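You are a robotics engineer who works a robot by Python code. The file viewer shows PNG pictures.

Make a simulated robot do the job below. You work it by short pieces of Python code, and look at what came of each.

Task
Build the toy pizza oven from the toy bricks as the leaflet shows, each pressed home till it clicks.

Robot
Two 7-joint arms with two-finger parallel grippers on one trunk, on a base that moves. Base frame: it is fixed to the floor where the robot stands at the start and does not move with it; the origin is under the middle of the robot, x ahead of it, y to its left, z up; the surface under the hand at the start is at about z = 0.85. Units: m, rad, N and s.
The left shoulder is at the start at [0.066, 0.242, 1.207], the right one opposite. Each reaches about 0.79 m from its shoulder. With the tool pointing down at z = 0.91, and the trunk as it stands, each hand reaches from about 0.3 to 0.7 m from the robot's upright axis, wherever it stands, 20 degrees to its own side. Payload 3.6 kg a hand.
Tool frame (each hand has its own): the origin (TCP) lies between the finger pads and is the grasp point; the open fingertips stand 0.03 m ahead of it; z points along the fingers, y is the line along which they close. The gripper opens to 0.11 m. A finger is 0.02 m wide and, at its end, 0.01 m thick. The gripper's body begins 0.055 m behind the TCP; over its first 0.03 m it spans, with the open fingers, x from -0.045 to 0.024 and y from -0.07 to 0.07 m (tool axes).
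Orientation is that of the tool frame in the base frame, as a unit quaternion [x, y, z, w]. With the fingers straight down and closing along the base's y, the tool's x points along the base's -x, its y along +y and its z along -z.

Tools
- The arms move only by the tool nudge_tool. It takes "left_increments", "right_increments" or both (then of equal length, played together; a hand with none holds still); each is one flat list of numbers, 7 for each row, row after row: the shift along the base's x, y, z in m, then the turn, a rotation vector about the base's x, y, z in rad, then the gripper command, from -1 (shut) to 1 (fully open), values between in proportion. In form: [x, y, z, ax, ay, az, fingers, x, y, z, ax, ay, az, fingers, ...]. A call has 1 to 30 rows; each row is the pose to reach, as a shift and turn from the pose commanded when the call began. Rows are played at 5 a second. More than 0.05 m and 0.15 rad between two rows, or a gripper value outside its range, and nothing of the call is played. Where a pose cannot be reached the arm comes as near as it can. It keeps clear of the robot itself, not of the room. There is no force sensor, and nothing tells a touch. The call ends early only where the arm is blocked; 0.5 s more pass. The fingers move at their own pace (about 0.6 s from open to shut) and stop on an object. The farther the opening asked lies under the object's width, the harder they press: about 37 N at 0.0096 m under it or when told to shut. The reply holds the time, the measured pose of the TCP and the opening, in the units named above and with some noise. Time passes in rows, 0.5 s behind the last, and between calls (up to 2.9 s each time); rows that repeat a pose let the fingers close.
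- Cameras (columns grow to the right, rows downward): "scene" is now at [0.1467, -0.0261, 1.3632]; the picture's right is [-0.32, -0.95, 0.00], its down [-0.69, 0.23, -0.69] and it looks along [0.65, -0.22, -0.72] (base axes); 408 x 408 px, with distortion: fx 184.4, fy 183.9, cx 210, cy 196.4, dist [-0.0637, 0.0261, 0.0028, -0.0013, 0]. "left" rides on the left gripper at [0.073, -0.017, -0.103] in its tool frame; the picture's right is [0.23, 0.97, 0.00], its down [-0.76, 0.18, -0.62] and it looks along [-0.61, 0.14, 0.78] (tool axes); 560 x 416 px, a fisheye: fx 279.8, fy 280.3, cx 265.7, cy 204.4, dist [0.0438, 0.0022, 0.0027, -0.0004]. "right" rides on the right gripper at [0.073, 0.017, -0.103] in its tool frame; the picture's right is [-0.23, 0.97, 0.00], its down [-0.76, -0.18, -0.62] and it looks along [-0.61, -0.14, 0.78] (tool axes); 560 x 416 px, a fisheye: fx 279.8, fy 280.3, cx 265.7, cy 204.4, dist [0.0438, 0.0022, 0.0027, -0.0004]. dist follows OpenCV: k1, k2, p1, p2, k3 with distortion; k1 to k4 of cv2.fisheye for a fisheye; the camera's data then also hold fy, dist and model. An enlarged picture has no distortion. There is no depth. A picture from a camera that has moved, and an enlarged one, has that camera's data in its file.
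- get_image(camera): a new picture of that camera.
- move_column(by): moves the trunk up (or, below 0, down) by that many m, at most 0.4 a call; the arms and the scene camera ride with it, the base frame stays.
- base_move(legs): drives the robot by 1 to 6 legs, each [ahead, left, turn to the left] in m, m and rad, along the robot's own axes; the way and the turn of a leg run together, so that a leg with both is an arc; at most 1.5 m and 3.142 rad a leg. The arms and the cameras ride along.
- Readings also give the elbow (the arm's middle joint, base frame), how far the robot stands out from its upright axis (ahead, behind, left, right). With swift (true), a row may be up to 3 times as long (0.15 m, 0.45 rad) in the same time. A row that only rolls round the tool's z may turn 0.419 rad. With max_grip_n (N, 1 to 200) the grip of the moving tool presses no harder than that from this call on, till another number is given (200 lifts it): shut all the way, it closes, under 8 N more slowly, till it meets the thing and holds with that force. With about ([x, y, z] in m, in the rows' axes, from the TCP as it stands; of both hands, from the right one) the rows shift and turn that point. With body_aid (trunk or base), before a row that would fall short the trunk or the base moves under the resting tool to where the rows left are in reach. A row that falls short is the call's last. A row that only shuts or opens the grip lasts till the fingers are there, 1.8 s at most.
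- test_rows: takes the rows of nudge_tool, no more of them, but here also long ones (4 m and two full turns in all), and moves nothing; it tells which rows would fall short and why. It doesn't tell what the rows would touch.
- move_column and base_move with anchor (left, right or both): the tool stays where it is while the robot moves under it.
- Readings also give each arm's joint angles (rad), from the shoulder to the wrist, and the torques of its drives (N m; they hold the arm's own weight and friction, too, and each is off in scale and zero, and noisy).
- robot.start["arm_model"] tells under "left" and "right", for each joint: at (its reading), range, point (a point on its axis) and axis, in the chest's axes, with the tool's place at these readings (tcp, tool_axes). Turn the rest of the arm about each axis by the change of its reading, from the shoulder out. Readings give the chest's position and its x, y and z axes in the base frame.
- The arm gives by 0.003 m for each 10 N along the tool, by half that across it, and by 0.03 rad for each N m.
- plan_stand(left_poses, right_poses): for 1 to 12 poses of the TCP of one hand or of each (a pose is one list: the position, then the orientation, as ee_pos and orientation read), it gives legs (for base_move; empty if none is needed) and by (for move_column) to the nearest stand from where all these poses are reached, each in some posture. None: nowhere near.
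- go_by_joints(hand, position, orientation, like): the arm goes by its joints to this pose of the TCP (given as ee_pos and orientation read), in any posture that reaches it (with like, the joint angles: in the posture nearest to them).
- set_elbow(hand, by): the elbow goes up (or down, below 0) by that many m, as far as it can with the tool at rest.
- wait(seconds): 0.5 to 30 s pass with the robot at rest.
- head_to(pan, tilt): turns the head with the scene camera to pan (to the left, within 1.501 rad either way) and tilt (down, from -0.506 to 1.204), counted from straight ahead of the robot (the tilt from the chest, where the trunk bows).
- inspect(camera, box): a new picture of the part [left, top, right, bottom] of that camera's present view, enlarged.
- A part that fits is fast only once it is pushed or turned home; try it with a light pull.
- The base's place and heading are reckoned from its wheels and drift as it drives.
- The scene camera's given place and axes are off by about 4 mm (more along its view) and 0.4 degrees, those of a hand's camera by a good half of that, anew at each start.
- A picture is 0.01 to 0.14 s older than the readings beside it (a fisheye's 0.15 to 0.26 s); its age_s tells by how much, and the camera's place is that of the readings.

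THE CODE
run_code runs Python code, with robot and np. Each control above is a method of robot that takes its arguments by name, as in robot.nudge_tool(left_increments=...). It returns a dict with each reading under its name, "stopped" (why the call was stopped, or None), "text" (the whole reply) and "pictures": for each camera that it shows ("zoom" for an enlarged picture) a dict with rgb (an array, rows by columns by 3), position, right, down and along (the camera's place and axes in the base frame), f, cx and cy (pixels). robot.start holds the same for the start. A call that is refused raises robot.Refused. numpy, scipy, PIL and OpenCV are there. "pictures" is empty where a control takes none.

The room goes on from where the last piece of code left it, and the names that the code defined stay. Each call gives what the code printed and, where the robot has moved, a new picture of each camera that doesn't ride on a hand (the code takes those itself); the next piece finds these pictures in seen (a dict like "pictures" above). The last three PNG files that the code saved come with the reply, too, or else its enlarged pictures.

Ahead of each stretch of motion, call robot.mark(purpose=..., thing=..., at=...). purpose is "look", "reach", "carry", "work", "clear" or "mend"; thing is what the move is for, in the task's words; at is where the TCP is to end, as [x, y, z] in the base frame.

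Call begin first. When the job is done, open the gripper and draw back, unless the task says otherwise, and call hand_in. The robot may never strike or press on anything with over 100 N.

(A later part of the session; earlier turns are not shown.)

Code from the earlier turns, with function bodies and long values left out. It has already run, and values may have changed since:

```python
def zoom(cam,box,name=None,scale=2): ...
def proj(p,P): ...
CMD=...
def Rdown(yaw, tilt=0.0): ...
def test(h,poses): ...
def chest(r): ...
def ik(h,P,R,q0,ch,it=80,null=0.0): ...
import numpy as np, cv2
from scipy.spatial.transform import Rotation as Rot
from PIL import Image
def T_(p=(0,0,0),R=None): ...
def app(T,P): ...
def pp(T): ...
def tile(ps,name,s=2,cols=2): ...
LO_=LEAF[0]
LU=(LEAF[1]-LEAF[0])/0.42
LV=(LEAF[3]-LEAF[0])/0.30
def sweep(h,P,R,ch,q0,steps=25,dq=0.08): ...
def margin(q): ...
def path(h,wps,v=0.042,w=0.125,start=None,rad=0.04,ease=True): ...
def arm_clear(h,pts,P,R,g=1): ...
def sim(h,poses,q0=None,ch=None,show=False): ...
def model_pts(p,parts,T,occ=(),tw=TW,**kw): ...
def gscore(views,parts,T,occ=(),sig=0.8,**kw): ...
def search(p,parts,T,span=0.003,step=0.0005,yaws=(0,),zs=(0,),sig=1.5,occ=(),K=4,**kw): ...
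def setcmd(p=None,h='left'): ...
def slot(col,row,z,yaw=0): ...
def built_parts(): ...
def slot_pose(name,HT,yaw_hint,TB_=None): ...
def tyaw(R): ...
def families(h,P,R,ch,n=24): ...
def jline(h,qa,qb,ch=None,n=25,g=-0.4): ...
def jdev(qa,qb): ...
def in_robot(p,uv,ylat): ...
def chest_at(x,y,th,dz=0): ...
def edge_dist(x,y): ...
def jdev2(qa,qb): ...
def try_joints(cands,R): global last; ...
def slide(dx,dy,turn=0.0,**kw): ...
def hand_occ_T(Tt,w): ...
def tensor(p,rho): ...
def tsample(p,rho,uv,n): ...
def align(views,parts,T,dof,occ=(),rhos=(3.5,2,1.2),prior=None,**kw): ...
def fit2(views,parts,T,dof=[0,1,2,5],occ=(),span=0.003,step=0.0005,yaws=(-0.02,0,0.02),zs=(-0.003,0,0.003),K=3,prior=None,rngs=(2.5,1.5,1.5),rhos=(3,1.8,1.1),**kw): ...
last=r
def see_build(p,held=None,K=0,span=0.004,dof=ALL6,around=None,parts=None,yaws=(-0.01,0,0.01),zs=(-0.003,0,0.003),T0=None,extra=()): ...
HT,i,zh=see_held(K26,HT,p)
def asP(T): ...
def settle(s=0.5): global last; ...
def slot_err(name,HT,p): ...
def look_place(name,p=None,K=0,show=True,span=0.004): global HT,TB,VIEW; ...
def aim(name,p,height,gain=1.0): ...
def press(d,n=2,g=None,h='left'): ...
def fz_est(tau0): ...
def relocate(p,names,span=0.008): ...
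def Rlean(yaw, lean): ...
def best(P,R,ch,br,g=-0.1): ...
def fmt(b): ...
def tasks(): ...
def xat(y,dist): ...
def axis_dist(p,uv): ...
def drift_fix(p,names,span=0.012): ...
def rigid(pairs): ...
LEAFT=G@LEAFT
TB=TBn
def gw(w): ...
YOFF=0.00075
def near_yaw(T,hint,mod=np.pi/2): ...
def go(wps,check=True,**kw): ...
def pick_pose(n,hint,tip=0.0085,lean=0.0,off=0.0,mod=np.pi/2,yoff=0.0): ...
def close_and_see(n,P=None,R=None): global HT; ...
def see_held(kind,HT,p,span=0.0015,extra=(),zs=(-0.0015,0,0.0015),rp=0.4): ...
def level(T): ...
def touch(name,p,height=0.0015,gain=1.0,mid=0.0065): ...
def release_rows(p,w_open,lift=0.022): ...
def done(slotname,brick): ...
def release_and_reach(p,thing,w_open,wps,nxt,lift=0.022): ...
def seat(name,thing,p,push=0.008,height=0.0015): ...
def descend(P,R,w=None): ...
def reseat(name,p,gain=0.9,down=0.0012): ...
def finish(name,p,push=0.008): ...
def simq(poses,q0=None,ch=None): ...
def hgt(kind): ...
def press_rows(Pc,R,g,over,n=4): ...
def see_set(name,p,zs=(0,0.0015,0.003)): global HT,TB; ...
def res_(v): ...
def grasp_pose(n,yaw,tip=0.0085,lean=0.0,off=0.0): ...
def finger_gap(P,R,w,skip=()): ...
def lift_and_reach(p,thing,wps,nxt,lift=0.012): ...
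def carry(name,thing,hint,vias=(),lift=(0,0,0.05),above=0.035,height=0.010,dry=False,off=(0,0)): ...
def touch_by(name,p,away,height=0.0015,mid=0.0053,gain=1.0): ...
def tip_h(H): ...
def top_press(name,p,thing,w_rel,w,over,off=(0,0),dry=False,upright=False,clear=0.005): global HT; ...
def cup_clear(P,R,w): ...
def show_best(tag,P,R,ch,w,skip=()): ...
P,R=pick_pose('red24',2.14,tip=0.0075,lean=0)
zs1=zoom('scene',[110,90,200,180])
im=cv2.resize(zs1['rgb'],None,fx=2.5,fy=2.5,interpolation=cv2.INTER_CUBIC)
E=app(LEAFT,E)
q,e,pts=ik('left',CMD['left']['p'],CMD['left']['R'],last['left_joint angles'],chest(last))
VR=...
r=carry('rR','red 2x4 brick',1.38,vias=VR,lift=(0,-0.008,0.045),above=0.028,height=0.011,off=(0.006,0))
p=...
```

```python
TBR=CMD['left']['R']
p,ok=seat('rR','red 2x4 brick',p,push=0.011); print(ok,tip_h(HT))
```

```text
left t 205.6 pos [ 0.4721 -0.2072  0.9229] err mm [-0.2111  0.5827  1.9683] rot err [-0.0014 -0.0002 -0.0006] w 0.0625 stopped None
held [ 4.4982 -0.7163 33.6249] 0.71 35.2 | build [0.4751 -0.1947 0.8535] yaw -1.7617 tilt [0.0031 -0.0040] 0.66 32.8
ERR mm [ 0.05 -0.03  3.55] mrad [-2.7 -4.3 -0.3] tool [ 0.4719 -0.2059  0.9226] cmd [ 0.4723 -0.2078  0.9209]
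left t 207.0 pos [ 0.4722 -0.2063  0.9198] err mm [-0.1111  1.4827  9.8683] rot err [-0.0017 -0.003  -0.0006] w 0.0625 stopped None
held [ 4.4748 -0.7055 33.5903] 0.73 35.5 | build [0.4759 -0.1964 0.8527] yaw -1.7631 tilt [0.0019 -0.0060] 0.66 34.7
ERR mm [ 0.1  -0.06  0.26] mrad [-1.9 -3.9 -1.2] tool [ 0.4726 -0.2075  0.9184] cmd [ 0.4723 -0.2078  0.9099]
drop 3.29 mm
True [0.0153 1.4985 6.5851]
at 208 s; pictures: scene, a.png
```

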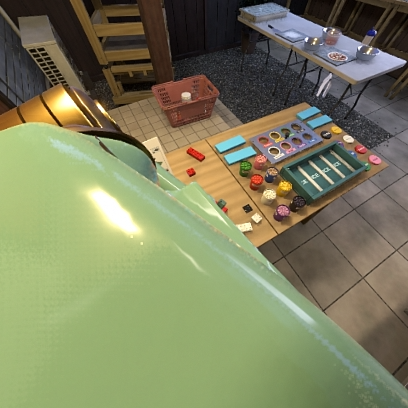

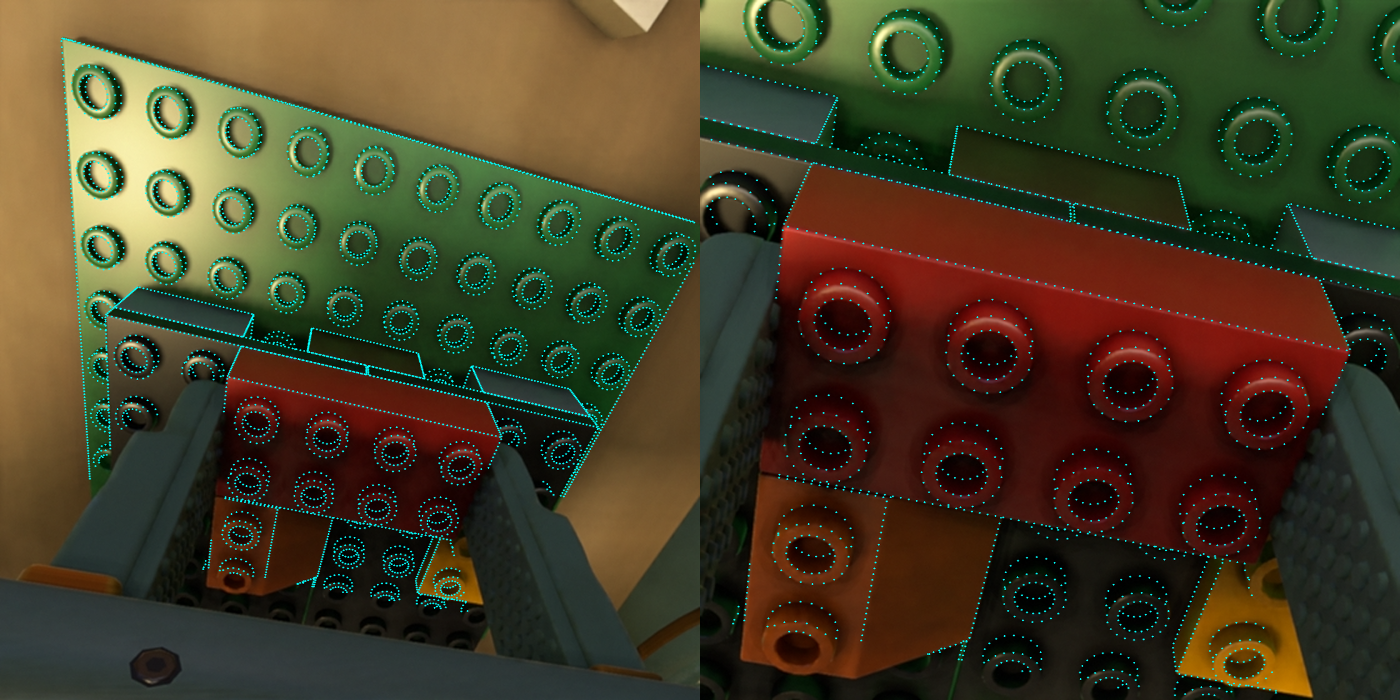

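```python
done('rR','red24')
rel=release_rows(p,0.076,0.026); st=dict(p=rel[-1][0],R=rel[-1][1],g=rel[-1][2])
def wA(P,R,ln): return [([0.55,-0.335,0.96],Rdown(1.9,ln*0.3),gw(0.076),0.06),([0.77,-0.40,0.96],Rdown(2.6,ln),None,0.06),([0.915,-0.31,0.96],Rdown(3.0,ln),None,0.06),([0.93,-0.08,0.95],R,None,0.04),(P+[0.003,-0.005,0.045],R,None,0.01)]
for ln in (0.08,0.15,0.2):
    P,R=pick_pose('redA',3.22,tip=0.0075,lean=ln)
    ps=path('left',wA(P,R,ln)+[(P,None,None)],start=st); print(ln,len(ps),simq(rel+ps),test('left',rel+ps))
ln=0.15; P,R=pick_pose('redA',3.22,tip=0.0075,lean=ln)
ps=path('left',wA(P,R,ln)+[(P,None,None)],start=st); sim('left',ps,show=True)
```

```text
0.08 24 ((0.04, 'wrist', array([0.927, 0.044, 0.903])), 0.0, 0.0656, array([-0.94,  1.12, -0.28,  0.78,  2.84, -0.78, -2.86]), array([0.76 , 0.034, 1.301])) every row is in reach
0.15 24 ((0.038, 'fore', array([0.928, 0.046, 0.887])), 0.0, 0.0068, array([-0.81,  1.05, -0.22,  0.6 ,  2.74, -1.01, -2.8 ]), array([0.75 , 0.032, 1.277])) every row is in reach
0.2 25 ((0.03, 'fore', array([0.929, 0.046, 0.886])), 0.0, 0.0009, array([-0.63,  1.  , -0.24,  0.38,  2.72, -1.21, -2.79]), array([0.742, 0.015, 1.252])) every row is in reach
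[ 0.483 -0.226  0.947] [ 0.24  1.03 -1.2   2.24  1.03 -1.58 -1.57] 0.0 elbow [ 0.73 -0.12  1.23] 0.072 up
[ 0.502 -0.256  0.951] [ 0.29  1.06 -1.14  2.17  1.13 -1.55 -1.56] 0.0 elbow [ 0.74 -0.13  1.24] 0.077 elb
[ 0.521 -0.287  0.954] [ 0.34  1.07 -1.09  2.1   1.23 -1.53 -1.55] 0.0 elbow [ 0.74 -0.13  1.25] 0.077 elb
[ 0.542 -0.314  0.957] [ 0.38  1.08 -1.05  2.01  1.33 -1.51 -1.54] 0.0 elbow [ 0.74 -0.14  1.25] 0.074 elb
[ 0.57  -0.336  0.959] [ 0.4   1.11 -1.01  1.92  1.41 -1.48 -1.56] 0.0 elbow [ 0.75 -0.14  1.26] 0.07 elb
[ 0.605 -0.351  0.96 ] [ 0.41  1.14 -0.98  1.81  1.49 -1.43 -1.59] 0.0 elbow [ 0.75 -0.14  1.27] 0.067 hand
[ 0.643 -0.363  0.96 ] [ 0.42  1.17 -0.95  1.7   1.58 -1.39 -1.65] 0.0 elbow [ 0.76 -0.14  1.28] 0.05 hand
[ 0.682 -0.374  0.96 ] [ 0.43  1.18 -0.92  1.56  1.67 -1.37 -1.7 ] 0.0 elbow [ 0.76 -0.14  1.28] 0.041 hand
[ 0.721 -0.385  0.96 ] [ 0.45  1.17 -0.89  1.4   1.77 -1.38 -1.75] 0.0 elbow [ 0.76 -0.14  1.28] 0.048 hand
[ 0.761 -0.389  0.96 ] [ 0.47  1.16 -0.87  1.23  1.84 -1.4  -1.8 ] 0.0001 elbow [ 0.76 -0.15  1.28] 0.052 fore
[ 0.801 -0.379  0.96 ] [ 0.46  1.17 -0.85  1.1   1.92 -1.39 -1.85] 0.0001 elbow [ 0.76 -0.15  1.29] 0.055 fore
[ 0.838 -0.358  0.96 ] [ 0.42  1.2  -0.82  1.    1.99 -1.36 -1.9 ] 0.0001 elbow [ 0.76 -0.14  1.29] 0.063 fore
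[ 0.873 -0.335  0.96 ] [ 0.38  1.21 -0.8   0.89  2.06 -1.35 -1.96] 0.0 elbow [ 0.76 -0.13  1.29] 0.078 fore
[ 0.902 -0.305  0.959] [ 0.31  1.24 -0.78  0.81  2.15 -1.32 -2.02] 0.0001 elbow [ 0.77 -0.12  1.3 ] 0.089 elb
[ 0.917 -0.266  0.958] [ 0.14  1.31 -0.75  0.85  2.27 -1.23 -2.07] 0.0001 elbow [ 0.78 -0.1   1.31] 0.101 fore
[ 0.921 -0.225  0.956] [-0.08  1.41 -0.74  0.94  2.43 -1.07 -2.16] 0.0 elbow [ 0.79 -0.08  1.34] 0.108 fore
[ 0.923 -0.183  0.954] [-0.29  1.49 -0.76  1.01  2.64 -0.92 -2.31] 0.0 elbow [ 0.79 -0.07  1.36] 0.104 hand
[ 0.926 -0.141  0.953] [-0.69  1.53 -0.54  1.05  2.86 -0.82 -2.49] 0.0001 elbow [ 0.79 -0.07  1.37] 0.099 hand
[ 0.929 -0.099  0.951] [-1.15  1.45 -0.08  1.03  2.86 -0.84 -2.53] 0.0029 elbow [ 0.79 -0.04  1.36] 0.095 hand
[ 0.93  -0.058  0.946] [-1.15  1.36 -0.07  0.97  2.86 -0.88 -2.59] 0.0064 elbow [ 0.79 -0.02  1.35] 0.089 hand
[ 0.93  -0.016  0.94 ] [-1.15  1.27 -0.06  0.92  2.86 -0.91 -2.67] 0.0068 elbow [0.78 0.01 1.34] 0.083 hand
[0.931 0.025 0.934] [-1.15  1.19 -0.05  0.86  2.86 -0.93 -2.75] 0.0048 elbow [0.77 0.03 1.33] 0.076 hand
[0.929 0.044 0.903] [-0.95  1.1  -0.15  0.72  2.79 -0.96 -2.79] 0.0 elbow [0.76 0.04 1.3 ] 0.055 fore
[0.928 0.046 0.887] [-0.81  1.05 -0.22  0.6   2.74 -1.01 -2.8 ] 0.0 elbow [0.75 0.03 1.28] 0.038 fore
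24 rows; least clearance (np.float64(0.038), 'fore', array([0.928, 0.046, 0.887])) joint margin 0.00 ik err 0.0068 end q [-0.81  1.05 -0.22  0.6   2.74 -1.01 -2.8 ] elbow [0.75  0.032 1.277]
at 208 s; pictures: scene
```

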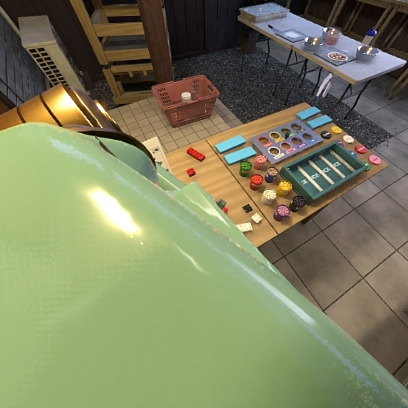

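```python
ch=chest(last)
def tilt(yaw,lx,ly): return Rot.from_rotvec([-ly,lx,0])*Rdown(yaw)   # wrist leans lx toward +x, ly toward +y
print((tilt(3.14,0.15,0)*Rdown(3.14,0.15).inv()).magnitude(), (-tilt(3.14,0,0.2).as_matrix()[:,2]).round(2))
for y in (-0.14,-0.06,0.02):
  for lx,ly in ((0.15,0),(0.15,-0.15),(0.15,-0.3),(0.15,0.15),(0.25,0),(0.05,-0.15),(0.05,-0.3)):
    Pq=np.array([0.93,y,0.94]); Rq=tilt(3.22,lx,ly)
    al=sweep('left',Pq,Rq,ch,[-0.7,1.3,-0.3,0.9,2.6,-0.9,-2.5],steps=14,dq=0.12)
    al=[a for a in al if a[0][5]<0 and a[0][4]>0]
    if al:
        a=max(al,key=lambda a:margin(a[0])); print(y,lx,ly,round(margin(a[0]),2),a[0].round(2),arm_clear('left',a[1],Pq,Rq,gw(0.076)))
    else: print(y,lx,ly,None)
```

```text
0.00023867410945646331 [-0.    0.2   0.98]
-0.14 0.15 0 0.62 [-0.54  0.9   0.61  0.97  1.69 -1.59 -1.93] (np.float64(0.0261217924422427), 'elb')
-0.14 0.15 -0.15 0.76 [-0.39  0.89  0.58  0.92  1.55 -1.77 -1.82] (np.float64(0.015789277291217395), 'elb')
-0.14 0.15 -0.3 0.8 [-0.34  1.22 -0.21  0.83  2.02 -1.47 -1.81] (np.float64(0.07658392113492571), 'elb')
-0.14 0.15 0.15 0.54 [-0.61  0.86  0.67  0.99  1.78 -1.47 -2.07] (np.float64(0.026129699889123177), 'elb')
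-0.14 0.25 0 0.76 [-0.39  0.91  0.61  0.79  1.72 -1.74 -1.99] (np.float64(0.02025532297034533), 'elb')
-0.14 0.05 -0.15 0.62 [-0.54  0.91  0.53  1.06  1.55 -1.61 -1.75] (np.float64(0.027523209907194042), 'elb')
-0.14 0.05 -0.3 0.82 [-0.34  0.86  0.54  0.99  1.38 -1.86 -1.67] (np.float64(0.006209986378215432), 'elb')
-0.06 0.15 0 None
-0.06 0.15 -0.15 0.37 [-0.78  0.93  0.58  1.    1.77 -1.53 -1.95] (np.float64(0.04935196144630085), 'elb')
-0.06 0.15 -0.3 0.52 [-0.63  0.91  0.56  0.96  1.63 -1.73 -1.83] (np.float64(0.03336012428244061), 'elb')
-0.06 0.15 0.15 None
-0.06 0.25 0 0.49 [-0.66  0.86  0.73  0.85  1.82 -1.67 -2.12] (np.float64(0.03115607992687893), 'elb')
-0.06 0.05 -0.15 0.03 [-1.07  1.56 -0.4   1.14  2.84 -0.61 -2.48] (np.float64(0.09052499266368715), 'wrist')
-0.06 0.05 -0.3 0.43 [-0.7   1.51 -0.61  1.1   2.44 -0.81 -2.08] (np.float64(0.09201876030166828), 'fore')
0.02 0.15 0 None
0.02 0.15 -0.15 None
0.02 0.15 -0.3 0.13 [-1.    1.42 -0.44  0.97  2.74 -0.87 -2.43] (np.float64(0.08523324765519996), 'hand')
0.02 0.15 0.15 0.58 [-0.57  0.58  1.33  0.91  1.47 -1.84 -2.38] (np.float64(-0.005188660122095776), 'fore')
0.02 0.25 0 0.39 [-0.76  0.78  0.89  0.78  1.8  -1.68 -2.3 ] (np.float64(0.03221005292433167), 'fore')
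0.02 0.05 -0.15 None
0.02 0.05 -0.3 0.07 [-1.05  1.52 -0.55  1.11  2.79 -0.62 -2.48] (np.float64(0.08402782153372544), 'wrist')
at 208 s; pictures: none, as the robot has not moved
```

```python
for ln in (0.1,0.15,0.2,0.25):
    P,R=pick_pose('red26',4.92,tip=0.0055,lean=ln)
    wps=[([0.51,-0.29,0.96],Rdown(2.2),gw(0.09),0.04),([0.62,-0.39,0.955],Rdown(3.3,ln*0.5),gw(0.1),0.06),(P+[-0.005,0,0.045],R,1.0,0.01),(P,None,None)]
    ps=path('left',wps,start=st,w=0.145); print(ln,len(ps),simq(rel+ps),test('left',ps[-30:]))
ln=0.18; P,R=pick_pose('red26',4.92,tip=0.0055,lean=ln)
wps=[([0.51,-0.29,0.96],Rdown(2.2),gw(0.09),0.04),([0.62,-0.39,0.955],Rdown(3.3,ln*0.5),gw(0.1),0.06),(P+[-0.005,0,0.045],R,1.0,0.01),(P,None,None)]
ps=path('left',wps,start=st,w=0.145); sim('left',ps,show=True); print(min(cup_clear(a,b,0.11) for a,b,c_ in ps))
```

```text
0.1 27 ((0.015, 'elb', array([ 0.829, -0.445,  0.902])), 0.25, 0.0001, array([ 0.7 ,  0.72, -0.65,  0.3 ,  1.49, -1.11, -0.1 ]), array([ 0.67 , -0.239,  1.23 ])) left hand would fall short: row 23, 24, 25, 26, 27 (row 23: joint 7 at its end (1 is at the shoulder); short by 0.01 m and 3.054 rad; another posture of the arm reaches the last pose; with body_aid the robot looks for a place from which the rows are in reach)
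0.15 27 ((0.007, 'fore', array([ 0.83 , -0.444,  0.885])), 0.25, 0.0, array([ 0.58,  0.79, -0.64,  0.52,  1.5 , -1.08,  0.  ]), array([ 0.688, -0.209,  1.223])) left hand would fall short: row 23, 24, 25, 26, 27 (row 23: joint 7 at its end (1 is at the shoulder); short by 0.01 m and 3.054 rad; another posture of the arm reaches the last pose; with body_aid the robot looks for a place from which the rows are in reach)
0.2 27 ((-0.003, 'fore', array([ 0.83 , -0.443,  0.885])), 0.25, 0.0, array([ 0.51,  0.84, -0.63,  0.63,  1.49, -1.01,  0.04]), array([ 0.699, -0.191,  1.221])) left hand would fall short: row 23, 24, 25, 26, 27 (row 23: joint 7 at its end (1 is at the shoulder); short by 0.011 m and 3.037 rad; another posture of the arm reaches the last pose; with body_aid the robot looks for a place from which the rows are in reach)
0.25 27 ((-0.012, 'fore', array([ 0.83 , -0.441,  0.885])), 0.25, 0.0001, array([ 0.44,  0.87, -0.63,  0.71,  1.49, -0.94,  0.06]), array([ 0.706, -0.177,  1.221])) left hand would fall short: row 23, 24, 25, 26, 27 (row 23: joint 7 at its end (1 is at the shoulder); short by 0.011 m and 3.019 rad; another posture of the arm reaches the last pose; with body_aid the robot looks for a place from which the rows are in reach)
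[ 0.476 -0.216  0.946] [ 0.22  1.02 -1.21  2.25  0.99 -1.61 -1.52] 0.0 elbow [ 0.73 -0.11  1.23] 0.069 up
[ 0.483 -0.23   0.949] [ 0.23  1.03 -1.16  2.23  1.04 -1.6  -1.43] 0.0 elbow [ 0.73 -0.12  1.23] 0.071 up
[ 0.489 -0.245  0.952] [ 0.24  1.03 -1.13  2.21  1.08 -1.6  -1.33] 0.0 elbow [ 0.73 -0.12  1.23] 0.072 up
[ 0.496 -0.259  0.954] [ 0.25  1.03 -1.09  2.19  1.12 -1.6  -1.23] 0.0 elbow [ 0.73 -0.12  1.23] 0.073 up
[ 0.503 -0.273  0.956] [ 0.26  1.04 -1.05  2.16  1.17 -1.59 -1.14] 0.0 elbow [ 0.74 -0.12  1.24] 0.075 up
[ 0.512 -0.287  0.958] [ 0.27  1.04 -1.02  2.12  1.21 -1.58 -1.05] 0.0 elbow [ 0.74 -0.13  1.24] 0.075 elb
[ 0.523 -0.3    0.959] [ 0.28  1.05 -0.99  2.08  1.25 -1.56 -0.98] 0.0 elbow [ 0.74 -0.13  1.24] 0.075 elb
[ 0.536 -0.313  0.959] [ 0.29  1.06 -0.96  2.04  1.28 -1.53 -0.91] 0.0 elbow [ 0.74 -0.13  1.24] 0.073 elb
[ 0.55  -0.326  0.958] [ 0.29  1.07 -0.92  1.98  1.32 -1.5  -0.85] 0.0 elbow [ 0.74 -0.13  1.25] 0.069 elb
[ 0.564 -0.339  0.958] [ 0.3   1.08 -0.9   1.93  1.36 -1.47 -0.79] 0.0 elbow [ 0.74 -0.13  1.25] 0.066 elb
[ 0.578 -0.352  0.957] [ 0.31  1.08 -0.87  1.87  1.39 -1.45 -0.73] 0.0 elbow [ 0.74 -0.13  1.25] 0.063 elb
[ 0.592 -0.364  0.956] [ 0.31  1.08 -0.84  1.81  1.43 -1.42 -0.67] 0.0 elbow [ 0.75 -0.13  1.25] 0.06 elb
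[ 0.608 -0.374  0.955] [ 0.32  1.08 -0.82  1.75  1.45 -1.4  -0.61] 0.0 elbow [ 0.75 -0.13  1.26] 0.057 elb
[ 0.623 -0.384  0.954] [ 0.32  1.09 -0.8   1.69  1.47 -1.37 -0.54] 0.0 elbow [ 0.75 -0.14  1.26] 0.055 elb
[ 0.64  -0.392  0.952] [ 0.32  1.09 -0.78  1.64  1.49 -1.34 -0.47] 0.0 elbow [ 0.75 -0.14  1.26] 0.052 elb
[ 0.657 -0.398  0.95 ] [ 0.31  1.09 -0.76  1.59  1.5  -1.31 -0.41] 0.0 elbow [ 0.75 -0.13  1.26] 0.05 elb
[ 0.674 -0.404  0.948] [ 0.31  1.1  -0.74  1.53  1.51 -1.27 -0.34] 0.0 elbow [ 0.75 -0.13  1.26] 0.047 hand
[ 0.692 -0.409  0.946] [ 0.31  1.1  -0.73  1.48  1.52 -1.24 -0.26] 0.0 elbow [ 0.75 -0.13  1.26] 0.041 hand
[ 0.71  -0.413  0.944] [ 0.3   1.1  -0.71  1.43  1.52 -1.21 -0.19] 0.0 elbow [ 0.75 -0.13  1.26] 0.037 fore
[ 0.728 -0.418  0.942] [ 0.31  1.09 -0.7   1.37  1.53 -1.19 -0.12] 0.0 elbow [ 0.75 -0.13  1.26] 0.032 fore
[ 0.746 -0.423  0.94 ] [ 0.32  1.08 -0.68  1.3   1.53 -1.17 -0.04] 0.0 elbow [ 0.75 -0.14  1.26] 0.028 fore
[ 0.763 -0.427  0.938] [ 0.33  1.07 -0.67  1.23  1.53 -1.16  0.03] 0.0 elbow [ 0.74 -0.14  1.26] 0.026 fore
[ 0.781 -0.432  0.936] [ 0.35  1.05 -0.66  1.15  1.53 -1.15  0.11] 0.0 elbow [ 0.74 -0.15  1.25] 0.024 fore
[ 0.799 -0.436  0.933] [ 0.38  1.02 -0.65  1.07  1.53 -1.14  0.18] 0.0 elbow [ 0.74 -0.15  1.25] 0.023 fore
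[ 0.817 -0.441  0.931] [ 0.42  0.99 -0.64  0.97  1.52 -1.14  0.24] 0.0 elbow [ 0.73 -0.16  1.25] 0.022 fore
[ 0.828 -0.443  0.902] [ 0.49  0.88 -0.64  0.73  1.5  -1.08  0.13] 0.0 elbow [ 0.71 -0.18  1.23] 0.005 fore
[ 0.83  -0.443  0.885] [ 0.53  0.82 -0.63  0.59  1.49 -1.04  0.03] 0.0 elbow [ 0.69 -0.2   1.22] 0.0 fore
27 rows; least clearance (np.float64(0.0), 'fore', array([ 0.83 , -0.443,  0.885])) joint margin 0.26 ik err 0.0000 end q [ 0.53  0.82 -0.63  0.59  1.49 -1.04  0.03] elbow [ 0.695 -0.198  1.222]
0.07445429922347119
at 208 s; pictures: scene
```

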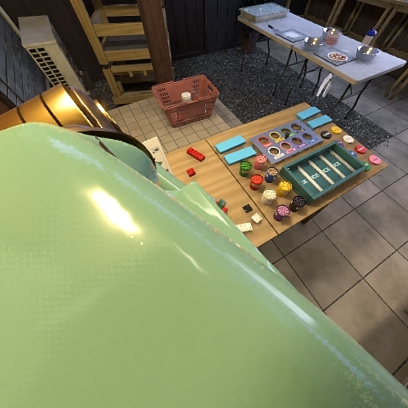

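```python
for ln in (0.1,0.15):
    P,R=pick_pose('red26',4.92,tip=0.0055,lean=ln)
    for Pm,Rm in ((np.array([0.70,-0.415,0.95]),Rdown(3.9,ln*0.7)),(P+[-0.005,0,0.045],R)):
        ps1=path('left',[([0.51,-0.29,0.96],Rdown(2.2),gw(0.09),0.04),([0.62,-0.39,0.955],Rdown(3.3,ln*0.5),gw(0.1),0.06),(Pm,Rm,1.0)],start=st,w=0.145)
        w1=simq(ps1); print('ln',ln,Pm,w1)
        ps2=path('left',[(P+[-0.005,0,0.045],R,1.0,0.01),(P,None,None)],start=dict(p=Pm,R=Rm,g=1.0))
        for q,pts in sweep('left',Pm,Rm,ch,w1[3],steps=10,dq=0.22):
            if q[2]<w1[3][2]+0.01: print('   ',q.round(2),pts[3].round(3),simq(ps2,q)[:2])
```

```text
ln 0.1 [ 0.7   -0.415  0.95 ] ((0.045, 'fore', array([ 0.7  , -0.415,  0.95 ])), 0.26, 0.0, array([ 0.36,  1.07, -0.73,  1.43,  1.54, -1.34, -0.22]), array([ 0.744, -0.143,  1.257]))
    [ 1.49  1.07 -2.42  1.43  1.91 -0.67 -0.34] [ 0.742 -0.232  1.369] ((0.048, 'hand', array([ 0.736, -0.424,  0.944])), 0.13)
    [ 1.39  1.11 -2.26  1.43  1.85 -0.75 -0.3 ] [ 0.748 -0.22   1.358] ((0.048, 'hand', array([ 0.736, -0.424,  0.944])), 0.23)
    [ 1.29  1.14 -2.09  1.43  1.8  -0.82 -0.28] [ 0.752 -0.209  1.348] ((0.046, 'elb', array([ 0.831, -0.445,  0.885])), 0.27)
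    [ 1.17  1.16 -1.92  1.43  1.76 -0.89 -0.26] [ 0.754 -0.199  1.337] ((0.043, 'elb', array([ 0.831, -0.445,  0.885])), 0.27)
    [ 1.05  1.18 -1.75  1.43  1.72 -0.95 -0.25] [ 0.756 -0.191  1.327] ((0.04, 'elb', array([ 0.831, -0.445,  0.885])), 0.27)
    [ 0.93  1.18 -1.58  1.43  1.69 -1.01 -0.24] [ 0.756 -0.182  1.318] ((0.036, 'elb', array([ 0.831, -0.445,  0.885])), 0.27)
    [ 0.81  1.18 -1.41  1.43  1.66 -1.07 -0.23] [ 0.756 -0.175  1.307] ((0.033, 'elb', array([ 0.831, -0.445,  0.885])), 0.27)
    [ 0.69  1.17 -1.24  1.43  1.64 -1.13 -0.22] [ 0.755 -0.167  1.296] ((0.03, 'elb', array([ 0.831, -0.445,  0.885])), 0.27)
    [ 0.57  1.15 -1.07  1.43  1.61 -1.19 -0.22] [ 0.753 -0.159  1.285] ((0.026, 'elb', array([ 0.829, -0.445,  0.901])), 0.27)
    [ 0.46  1.11 -0.9   1.43  1.57 -1.26 -0.22] [ 0.749 -0.151  1.272] ((0.02, 'elb', array([ 0.829, -0.445,  0.901])), 0.27)
    [ 0.36  1.07 -0.73  1.43  1.54 -1.34 -0.22] [ 0.744 -0.143  1.257] ((0.015, 'elb', array([ 0.829, -0.445,  0.901])), 0.27)
ln 0.1 [ 0.8257 -0.4452  0.9304] ((0.027, 'fore', array([ 0.801, -0.438,  0.933])), 0.26, 0.0, array([ 0.53,  0.92, -0.65,  0.8 ,  1.54, -1.26,  0.25]), array([ 0.717, -0.186,  1.242]))
    [ 1.24  0.96 -2.33  0.8   2.54 -0.73 -0.03] [ 0.721 -0.245  1.321] ((0.053, 'elb', array([ 0.831, -0.445,  0.885])), 0.08)
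    [ 1.19  0.98 -2.18  0.8   2.41 -0.77  0.03] [ 0.725 -0.238  1.316] ((0.05, 'elb', array([ 0.831, -0.445,  0.885])), 0.21)
    [ 1.12  1.01 -2.03  0.8   2.29 -0.82  0.08] [ 0.728 -0.23   1.31 ] ((0.046, 'elb', array([ 0.831, -0.445,  0.885])), 0.27)
    [ 1.05  1.02 -1.86  0.8   2.19 -0.86  0.13] [ 0.73  -0.223  1.303] ((0.043, 'elb', array([ 0.831, -0.445,  0.885])), 0.27)
    [ 0.97  1.03 -1.7   0.8   2.08 -0.91  0.16] [ 0.731 -0.216  1.296] ((0.04, 'elb', array([ 0.831, -0.445,  0.885])), 0.27)
    [ 0.89  1.03 -1.52  0.8   1.99 -0.96  0.19] [ 0.731 -0.21   1.289] ((0.036, 'elb', array([ 0.831, -0.445,  0.885])), 0.27)
    [ 0.81  1.03 -1.35  0.8   1.9  -1.02  0.21] [ 0.731 -0.204  1.281] ((0.033, 'elb', array([ 0.831, -0.445,  0.885])), 0.27)
    [ 0.73  1.01 -1.18  0.8   1.81 -1.08  0.23] [ 0.729 -0.199  1.272] ((0.029, 'elb', array([ 0.83 , -0.445,  0.894])), 0.27)
    [ 0.66  0.99 -1.    0.8   1.72 -1.13  0.24] [ 0.726 -0.194  1.262] ((0.024, 'elb', array([ 0.83 , -0.445,  0.894])), 0.27)
    [ 0.59  0.96 -0.83  0.8   1.63 -1.2   0.25] [ 0.722 -0.19   1.252] ((0.019, 'elb', array([ 0.83 , -0.445,  0.894])), 0.27)
    [ 0.53  0.92 -0.65  0.8   1.54 -1.26  0.25] [ 0.717 -0.186  1.242] ((0.016, 'elb', array([ 0.83 , -0.445,  0.894])), 0.27)
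ln 0.15 [ 0.7   -0.415  0.95 ] ((0.044, 'fore', array([ 0.7  , -0.415,  0.95 ])), 0.26, 0.0001, array([ 0.34,  1.08, -0.72,  1.43,  1.55, -1.29, -0.26]), array([ 0.746, -0.14 ,  1.259]))
    [ 1.48  1.09 -2.4   1.43  1.92 -0.64 -0.38] [ 0.745 -0.227  1.368] ((0.044, 'hand', array([ 0.736, -0.423,  0.944])), 0.16)
    [ 1.38  1.13 -2.24  1.43  1.86 -0.71 -0.35] [ 0.751 -0.215  1.357] ((0.044, 'hand', array([ 0.736, -0.423,  0.944])), 0.32)
    [ 1.27  1.16 -2.08  1.43  1.81 -0.78 -0.32] [ 0.754 -0.204  1.347] ((0.044, 'fore', array([ 0.83 , -0.444,  0.885])), 0.43)
    [ 1.16  1.18 -1.91  1.43  1.77 -0.85 -0.3 ] [ 0.757 -0.195  1.338] ((0.04, 'fore', array([ 0.83 , -0.444,  0.885])), 0.48)
    [ 1.04  1.19 -1.74  1.43  1.74 -0.91 -0.29] [ 0.758 -0.186  1.328] ((0.035, 'fore', array([ 0.83 , -0.444,  0.885])), 0.48)
    [ 0.91  1.19 -1.57  1.43  1.71 -0.96 -0.28] [ 0.758 -0.178  1.318] ((0.03, 'fore', array([ 0.83 , -0.444,  0.885])), 0.48)
    [ 0.79  1.19 -1.4   1.43  1.68 -1.02 -0.27] [ 0.758 -0.171  1.308] ((0.025, 'fore', array([ 0.83 , -0.444,  0.885])), 0.48)
    [ 0.67  1.18 -1.23  1.43  1.65 -1.08 -0.26] [ 0.757 -0.163  1.298] ((0.02, 'fore', array([ 0.83 , -0.444,  0.885])), 0.48)
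    [ 0.55  1.16 -1.06  1.43  1.62 -1.15 -0.26] [ 0.755 -0.155  1.286] ((0.015, 'fore', array([ 0.83 , -0.444,  0.885])), 0.48)
    [ 0.44  1.13 -0.89  1.43  1.59 -1.22 -0.26] [ 0.752 -0.148  1.273] ((0.011, 'fore', array([ 0.83 , -0.444,  0.885])), 0.48)
    [ 0.34  1.08 -0.72  1.43  1.55 -1.29 -0.26] [ 0.746 -0.14   1.259] ((0.007, 'fore', array([ 0.83 , -0.444,  0.885])), 0.48)
ln 0.15 [ 0.8254 -0.4439  0.9304] ((0.024, 'fore', array([ 0.818, -0.442,  0.931])), 0.26, 0.0, array([ 0.47,  0.96, -0.64,  0.88,  1.53, -1.18,  0.26]), array([ 0.724, -0.173,  1.243]))
    [ 1.26  1.   -2.33  0.88  2.46 -0.64 -0.01] [ 0.729 -0.237  1.327] ((0.051, 'fore', array([ 0.83 , -0.444,  0.885])), 0.2)
    [ 1.19  1.03 -2.18  0.88  2.33 -0.68  0.05] [ 0.732 -0.229  1.321] ((0.047, 'fore', array([ 0.83 , -0.444,  0.885])), 0.32)
    [ 1.12  1.05 -2.02  0.88  2.22 -0.73  0.1 ] [ 0.735 -0.221  1.315] ((0.043, 'fore', array([ 0.83 , -0.444,  0.885])), 0.44)
    [ 1.04  1.06 -1.86  0.88  2.12 -0.78  0.15] [ 0.737 -0.214  1.308] ((0.039, 'fore', array([ 0.83 , -0.444,  0.885])), 0.48)
    [ 0.96  1.07 -1.69  0.88  2.02 -0.83  0.18] [ 0.738 -0.207  1.301] ((0.035, 'fore', array([ 0.83 , -0.444,  0.885])), 0.48)
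    [ 0.87  1.07 -1.52  0.88  1.94 -0.88  0.21] [ 0.739 -0.2    1.293] ((0.03, 'fore', array([ 0.83 , -0.444,  0.885])), 0.48)
    [ 0.78  1.07 -1.34  0.88  1.85 -0.94  0.23] [ 0.738 -0.193  1.284] ((0.025, 'fore', array([ 0.83 , -0.444,  0.885])), 0.48)
    [ 0.69  1.05 -1.17  0.88  1.77 -0.99  0.25] [ 0.737 -0.188  1.275] ((0.02, 'fore', array([ 0.83 , -0.444,  0.885])), 0.48)
    [ 0.61  1.03 -0.99  0.88  1.69 -1.05  0.26] [ 0.734 -0.182  1.265] ((0.015, 'fore', array([ 0.83 , -0.444,  0.885])), 0.48)
    [ 0.54  1.   -0.82  0.88  1.61 -1.12  0.26] [ 0.73  -0.177  1.255] ((0.011, 'fore', array([ 0.83 , -0.444,  0.885])), 0.48)
    [ 0.47  0.96 -0.64  0.88  1.53 -1.19  0.26] [ 0.724 -0.173  1.243] ((0.007, 'fore', array([ 0.829, -0.444,  0.894])), 0.48)
at 208 s; pictures: none, as the robot has not moved
```

```python
ln=0.13; P,R=pick_pose('red26',4.92,tip=0.0055,lean=ln)
r=release_and_reach(p,'red 2x4 brick (right wall)',0.076,[([0.51,-0.29,0.96],Rdown(2.1),gw(0.09),0.04),([0.66,-0.405,0.955],Rdown(3.5,ln*0.5),1.0)],'red 2x6 brick',lift=0.026)
if r is not None and not r['stopped']:
    robot.mark(purpose='reach',thing='red 2x6 brick',at=list(map(float,P)))
    last=robot.set_elbow(hand='left',by=0.08); print(last['left_joint angles'],last['left_elbow'],last['stopped'],last['t'])
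    ps=path('left',[(P+[-0.003,0,0.045],R,1.0,0.01),(P,None,None)],w=0.145); w_=simq(ps); print(w_)
    if w_[0][0]>0.025:
        go([(P+[-0.003,0,0.045],R,1.0)],w=0.145)
        p=settle(); setcmd(p); o=relocate(p,['red26']); tile([p['rgb'][:, 72:488]]+o,'a.png',600)
        print(last['left_joint angles'],last['left_elbow'])
```

```text
23 rows; least clearance (np.float64(0.052), 'elb', array([ 0.66 , -0.405,  0.955])) joint margin 0.25 ik err 0.0001 end q [ 0.37  1.08 -0.79  1.56  1.53 -1.38 -0.46] elbow [ 0.744 -0.144  1.258]
left t 213.1 pos [ 0.6604 -0.4038  0.953 ] err mm [ 0.4  1.2 -2. ] rot err [ 0.0005  0.0063 -0.0002] w 0.1095 stopped None
[1.134, 1.168, -1.861, 1.564, 1.662, -0.949, -0.483] [0.7572, -0.1983, 1.3336] None 214.8
((0.04, 'fore', array([ 0.831, -0.444,  0.885])), 0.43, 0.0, array([ 0.86,  0.85, -1.69,  0.46,  2.29, -0.85, -0.11]), array([ 0.694, -0.235,  1.253]))
11 rows; least clearance (np.float64(0.047), 'hand', array([ 0.737, -0.423,  0.944])) joint margin 0.71 ik err 0.0000 end q [ 1.01  1.05 -1.8   0.84  2.12 -0.83  0.14] elbow [ 0.736 -0.216  1.304]
left t 217.3 pos [ 0.8267 -0.4433  0.929 ] err mm [-0.8536  1.1512 -1.386 ] rot err [-0.0014  0.005  -0.0017] w 0.1095 stopped None
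red26 [0.8250 -0.4393 0.8520] yaw -2.9278 tilt [-0.0000 -0.0000] moved mm [-4.9  5.8 -0.8] 0.8 42.0
[1.004, 1.059, -1.782, 0.855, 2.103, -0.824, 0.141] [0.7386, -0.2174, 1.3046]
at 218 s; pictures: scene, a.png
```

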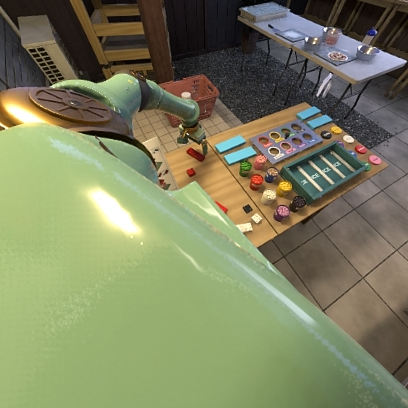

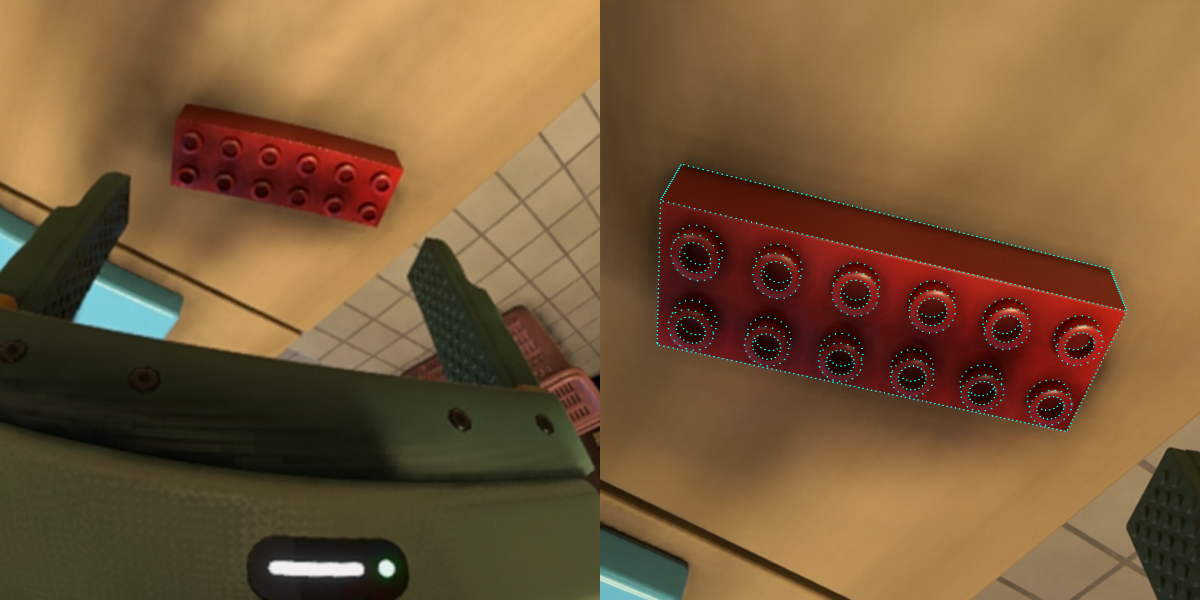

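```python
def reframe(R):
    """the camera's small mounting offset makes the build seem to shift with the hand's turn"""
    global TB,TBR
    d=lambda R:0.0037*Rdown(tyaw(R)).as_matrix()[:,0]-YOFF*Rdown(tyaw(R)).as_matrix()[:,1]
    TB=T_(d(R)-d(TBR))@TB; TBR=R; print('TB',pp(TB))
P,R=pick_pose('red26',4.92,tip=0.0055,lean=ln)
robot.mark(purpose='reach',thing='red 2x6 brick',at=list(map(float,P)))
r=descend(P,R)
if r is not None and not r['stopped']:
    p=close_and_see('red26'); print(tip_h(HT)); reframe(Rdown(2.95))
    V6=[([0.68,-0.42,0.955],),([0.55,-0.34,0.965],)]
    carry('red26','red 2x6 brick',2.95,vias=V6,lift=(0,0,0.05),above=0.035,height=0.011,off=(0,0.006),dry=True)
```

```text
4 rows; least clearance (np.float64(0.038), 'fore', array([ 0.826, -0.439,  0.885])) joint margin 0.55 ik err 0.0000 end q [ 0.87  0.9  -1.71  0.58  2.23 -0.8  -0.03] elbow [ 0.706 -0.227  1.262]
left t 219.0 pos [ 0.8276 -0.4383  0.8854] err mm [1.9811 0.3685 0.7777] rot err [-0.0029  0.0038  0.0019] w 0.1095 stopped None
left t 220.1 pos [ 0.8274 -0.4385  0.8852] err mm [1.7811 0.1685 0.5777] rot err [-0.0029  0.0038  0.0019] w 0.0946 stopped None
held at [ 4.39 -0.77 32.43] {'n': 649, 'of': 709, 'inl': 0.69, 'med': 0.4, 'score': 35.9, 'd_mm': 0.05} z axis [-0.1307 -0.0017 -0.9914] x axis [ 0.0048 -1.      0.0011]
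[-0.0342  0.6709  5.5653]
TB [0.4797 -0.1926 0.8527] yaw -1.7631 tilt [0.0019 -0.0060]
[ 0.826 -0.439  0.909] [ 0.94  1.   -1.75  0.77  2.13 -0.8   0.09] 0.0 elbow [ 0.73 -0.22  1.29] 0.054 fore
[ 0.807 -0.436  0.937] [ 1.05  1.12 -1.82  1.02  1.99 -0.8   0.21] 0.0 elbow [ 0.75 -0.2   1.32] 0.064 hand
[ 0.78  -0.433  0.941] [ 1.08  1.15 -1.85  1.16  1.89 -0.78  0.23] 0.0 elbow [ 0.75 -0.2   1.33] 0.055 hand
[ 0.753 -0.429  0.945] [ 1.11  1.17 -1.87  1.28  1.8  -0.78  0.24] 0.0 elbow [ 0.76 -0.19  1.33] 0.049 hand
[ 0.726 -0.426  0.949] [ 1.13  1.18 -1.89  1.38  1.72 -0.79  0.25] 0.0 elbow [ 0.76 -0.19  1.34] 0.048 hand
[ 0.7   -0.421  0.952] [ 1.15  1.19 -1.9   1.47  1.65 -0.81  0.25] 0.0 elbow [ 0.76 -0.19  1.34] 0.05 hand
[ 0.674 -0.412  0.955] [ 1.16  1.19 -1.91  1.56  1.58 -0.82  0.25] 0.0 elbow [ 0.76 -0.19  1.34] 0.05 hand
[ 0.65  -0.401  0.957] [ 1.16  1.2  -1.92  1.65  1.51 -0.84  0.24] 0.0 elbow [ 0.76 -0.19  1.34] 0.05 hand
[ 0.626 -0.387  0.959] [ 1.16  1.2  -1.93  1.74  1.44 -0.86  0.24] 0.0 elbow [ 0.76 -0.19  1.34] 0.053 hand
[ 0.603 -0.373  0.961] [ 1.16  1.2  -1.94  1.82  1.38 -0.88  0.23] 0.0 elbow [ 0.76 -0.19  1.34] 0.058 hand
[ 0.58  -0.358  0.963] [ 1.16  1.19 -1.95  1.9   1.32 -0.91  0.22] 0.0 elbow [ 0.76 -0.19  1.34] 0.066 hand
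[ 0.563 -0.339  0.964] [ 1.15  1.19 -1.97  1.97  1.27 -0.93  0.19] 0.0 elbow [ 0.76 -0.19  1.34] 0.071 hand
[ 0.551 -0.318  0.964] [ 1.13  1.2  -1.99  2.03  1.21 -0.94  0.15] 0.0 elbow [ 0.76 -0.19  1.34] 0.073 hand
[ 0.546 -0.292  0.964] [ 1.11  1.23 -2.01  2.1   1.15 -0.95  0.1 ] 0.0 elbow [ 0.77 -0.18  1.34] 0.072 hand
[ 0.543 -0.265  0.964] [ 1.09  1.26 -2.04  2.16  1.07 -0.95  0.04] 0.0 elbow [ 0.77 -0.17  1.34] 0.072 hand
[ 0.54  -0.237  0.964] [ 1.06  1.28 -2.07  2.22  1.   -0.96 -0.02] 0.0 elbow [ 0.77 -0.16  1.34] 0.074 hand
[ 0.538 -0.21   0.964] [ 1.03  1.3  -2.11  2.27  0.91 -0.97 -0.08] 0.0 elbow [ 0.77 -0.15  1.34] 0.078 hand
[ 0.535 -0.188  0.945] [ 0.96  1.27 -2.14  2.24  0.8  -0.93 -0.1 ] 0.0 elbow [ 0.77 -0.15  1.33] 0.071 hand
[ 0.535 -0.188  0.932] [ 0.94  1.24 -2.14  2.2   0.77 -0.91 -0.09] 0.0 elbow [ 0.77 -0.16  1.32] 0.065 hand
[ 0.535 -0.188  0.928] [ 0.93  1.23 -2.14  2.19  0.76 -0.9  -0.08] 0.0 elbow [ 0.77 -0.16  1.32] 0.063 hand
20 rows; least clearance (np.float64(0.048), 'hand', array([ 0.726, -0.426,  0.949])) joint margin 0.24 ik err 0.0000 end q [ 0.93  1.23 -2.14  2.19  0.76 -0.9  -0.08] elbow [ 0.766 -0.16   1.317]
NOT PLAYED: every row is in reach
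at 220 s; pictures: scene, b.png
```

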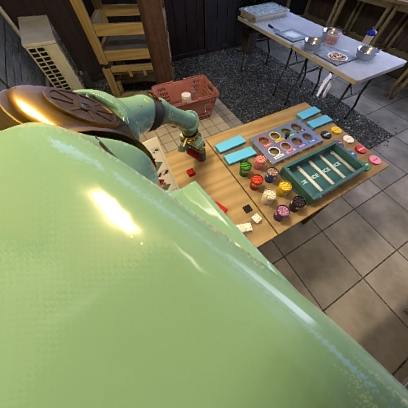

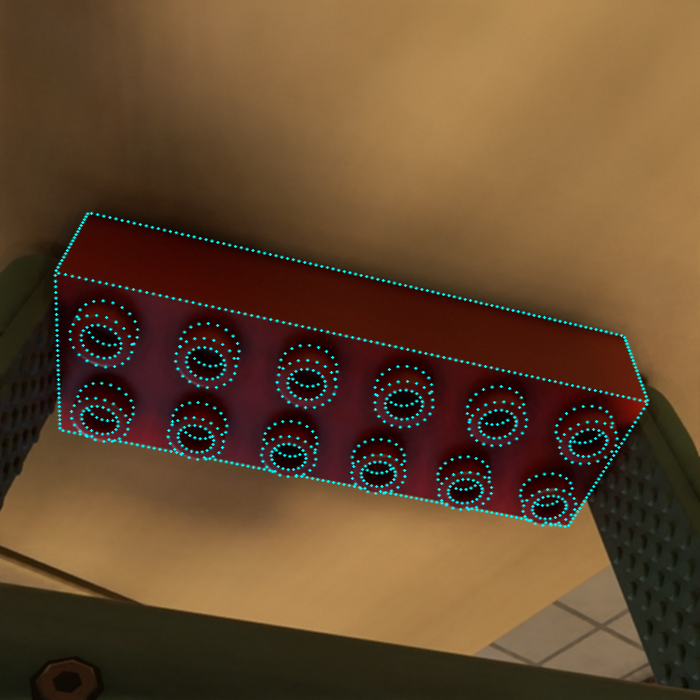

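```python
r=carry('red26','red 2x6 brick',2.95,vias=V6,lift=(0,0,0.05),above=0.035,height=0.011,off=(0,0.005))
if r is not None and not r['stopped']: p,Tg=look_place('red26',K=2); print(last['left_joint angles'],last['left_elbow'])
```

```text
20 rows; least clearance (np.float64(0.048), 'hand', array([ 0.726, -0.426,  0.949])) joint margin 0.24 ik err 0.0000 end q [ 0.93  1.23 -2.14  2.19  0.76 -0.9  -0.08] elbow [ 0.766 -0.16   1.316]
left t 224.5 pos [ 0.5354 -0.1895  0.9286] err mm [ 0.8996 -1.7168  0.1789] rot err [0.0014 0.0097 0.0068] w 0.0946 stopped None
held [ 4.6481 -0.804  32.3811] 0.8 34.6 | build [0.4790 -0.1921 0.8522] yaw -1.7645 tilt [0.0004 -0.0053] 0.76 32.3
ERR mm [ 0.45  7.09 11.92] mrad [-6.7 -5.2  7.6] tool [ 0.5353 -0.188   0.9292] cmd [ 0.5345 -0.1878  0.9284]
[0.986, 1.23, -2.199, 2.203, 0.74, -0.89, -0.052] [0.7684, -0.1644, 1.322]
at 225 s; pictures: scene, a.png
```

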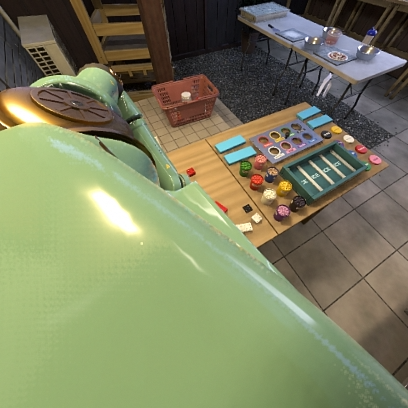

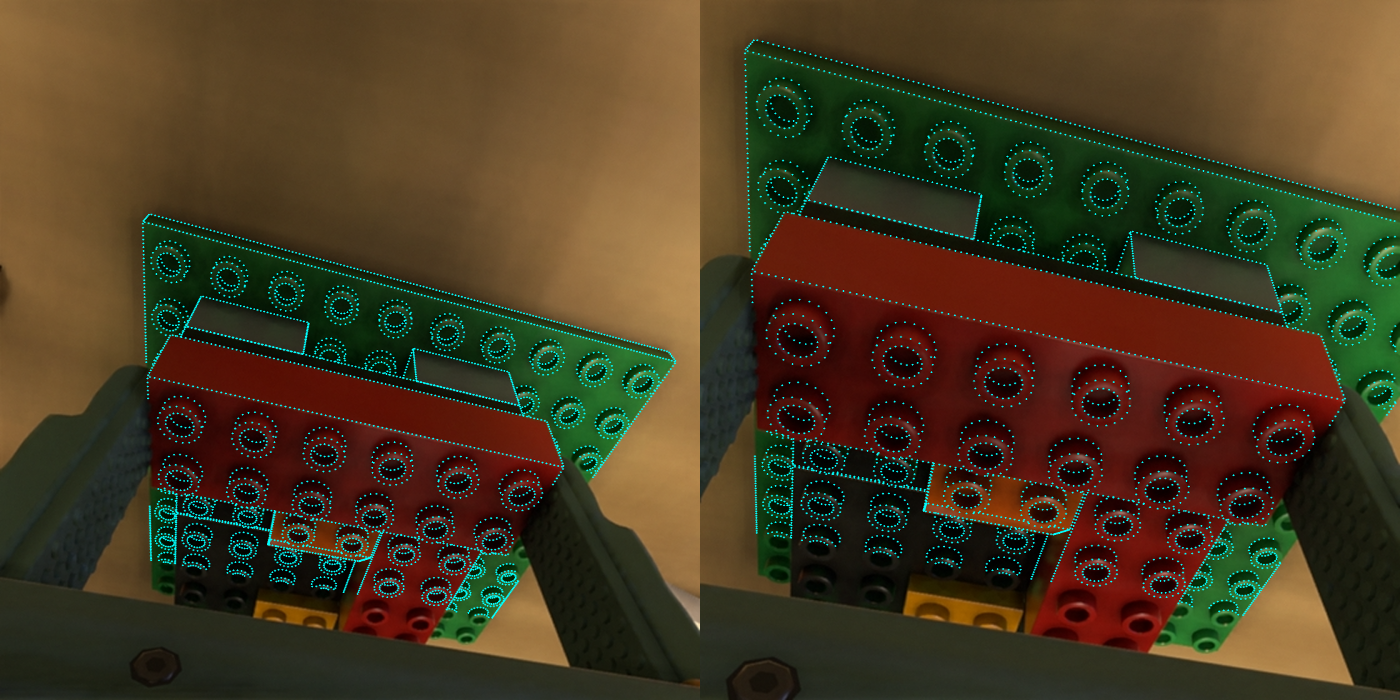

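```python
robot.mark(purpose='work',thing='red 2x6 brick',at=list(map(float,Tg[:3,3])))
tau0=np.array(last['left_joint torques'])
touch_by('red26',p,(0,0.002),mid=0.007,gain=1.04); p,Tg=look_place('red26'); print(fz_est(tau0))
```

```text
left t 226.5 pos [ 0.5291 -0.1879  0.9217] err mm [ 1.9392 -1.88    3.7439] rot err [-0.0023  0.003   0.0064] w 0.0946 stopped None
held [ 4.6284 -0.7964 32.3843] 0.78 33.6 | build [0.4786 -0.1919 0.8515] yaw -1.7653 tilt [0.0047 -0.0018] 0.74 32.2
ERR mm [-0.02  0.01  3.4 ] mrad [ 0.1  1.4 -1.6] tool [ 0.528  -0.1865  0.9197] cmd [ 0.5272 -0.186   0.918 ]
3.8
at 227 s; pictures: scene, a.png
```

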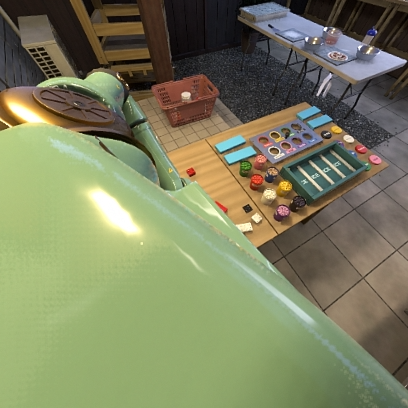

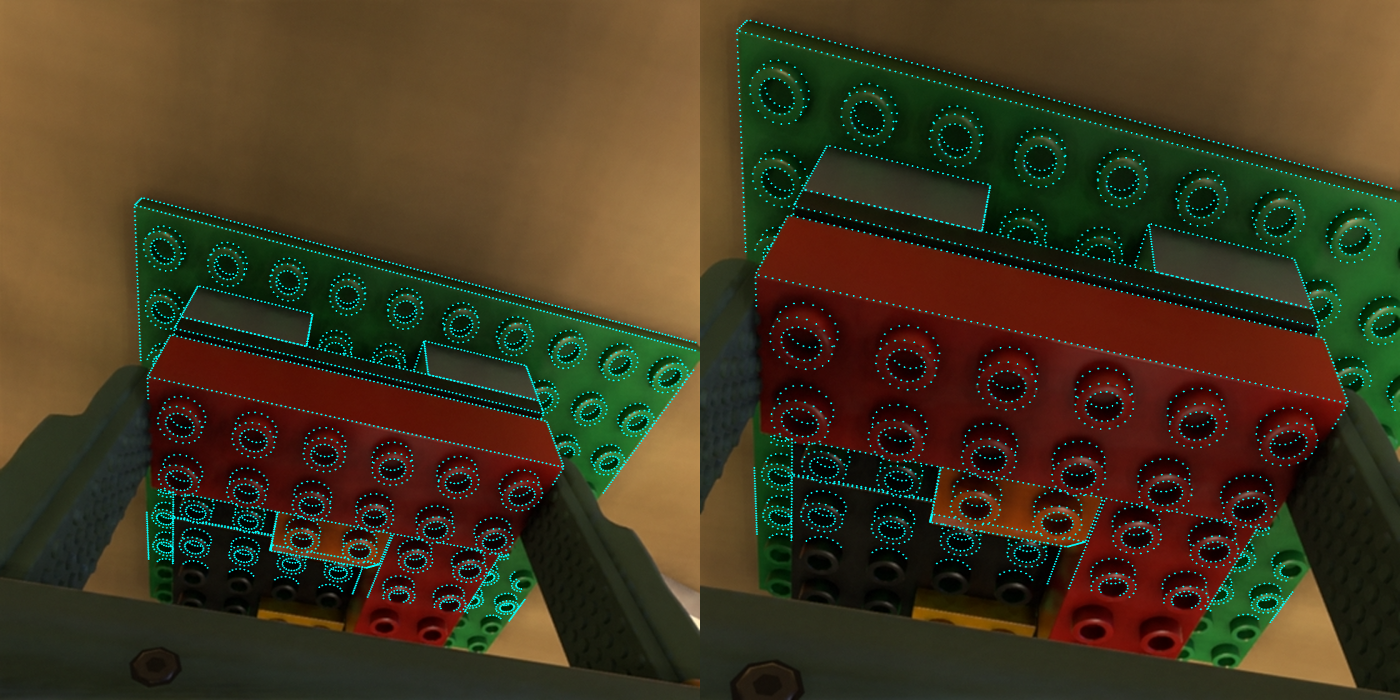

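```python
p,ok=finish('red26',p,push=0.014); print(ok,tip_h(HT),fz_est(tau0))
```

```text
left t 228.0 pos [ 0.5286 -0.1865  0.9174] err mm [ 1.4392 -0.48   13.4439] rot err [-0.0018  0.0091  0.0043] w 0.0946 stopped None
held [ 4.5859 -0.7929 32.3803] 0.79 34.2 | build [0.4785 -0.1918 0.8523] yaw -1.7651 tilt [0.0039 -0.0030] 0.76 34.6
ERR mm [-0.01 -0.06 -0.08] mrad [-4.4  1.5 -1.4] tool [ 0.528  -0.1863  0.9171] cmd [ 0.5272 -0.186   0.904 ]
drop 3.48 mm
True [-0.0393  0.899   5.5367] 33.6
at 228 s; pictures: scene, a.png
```

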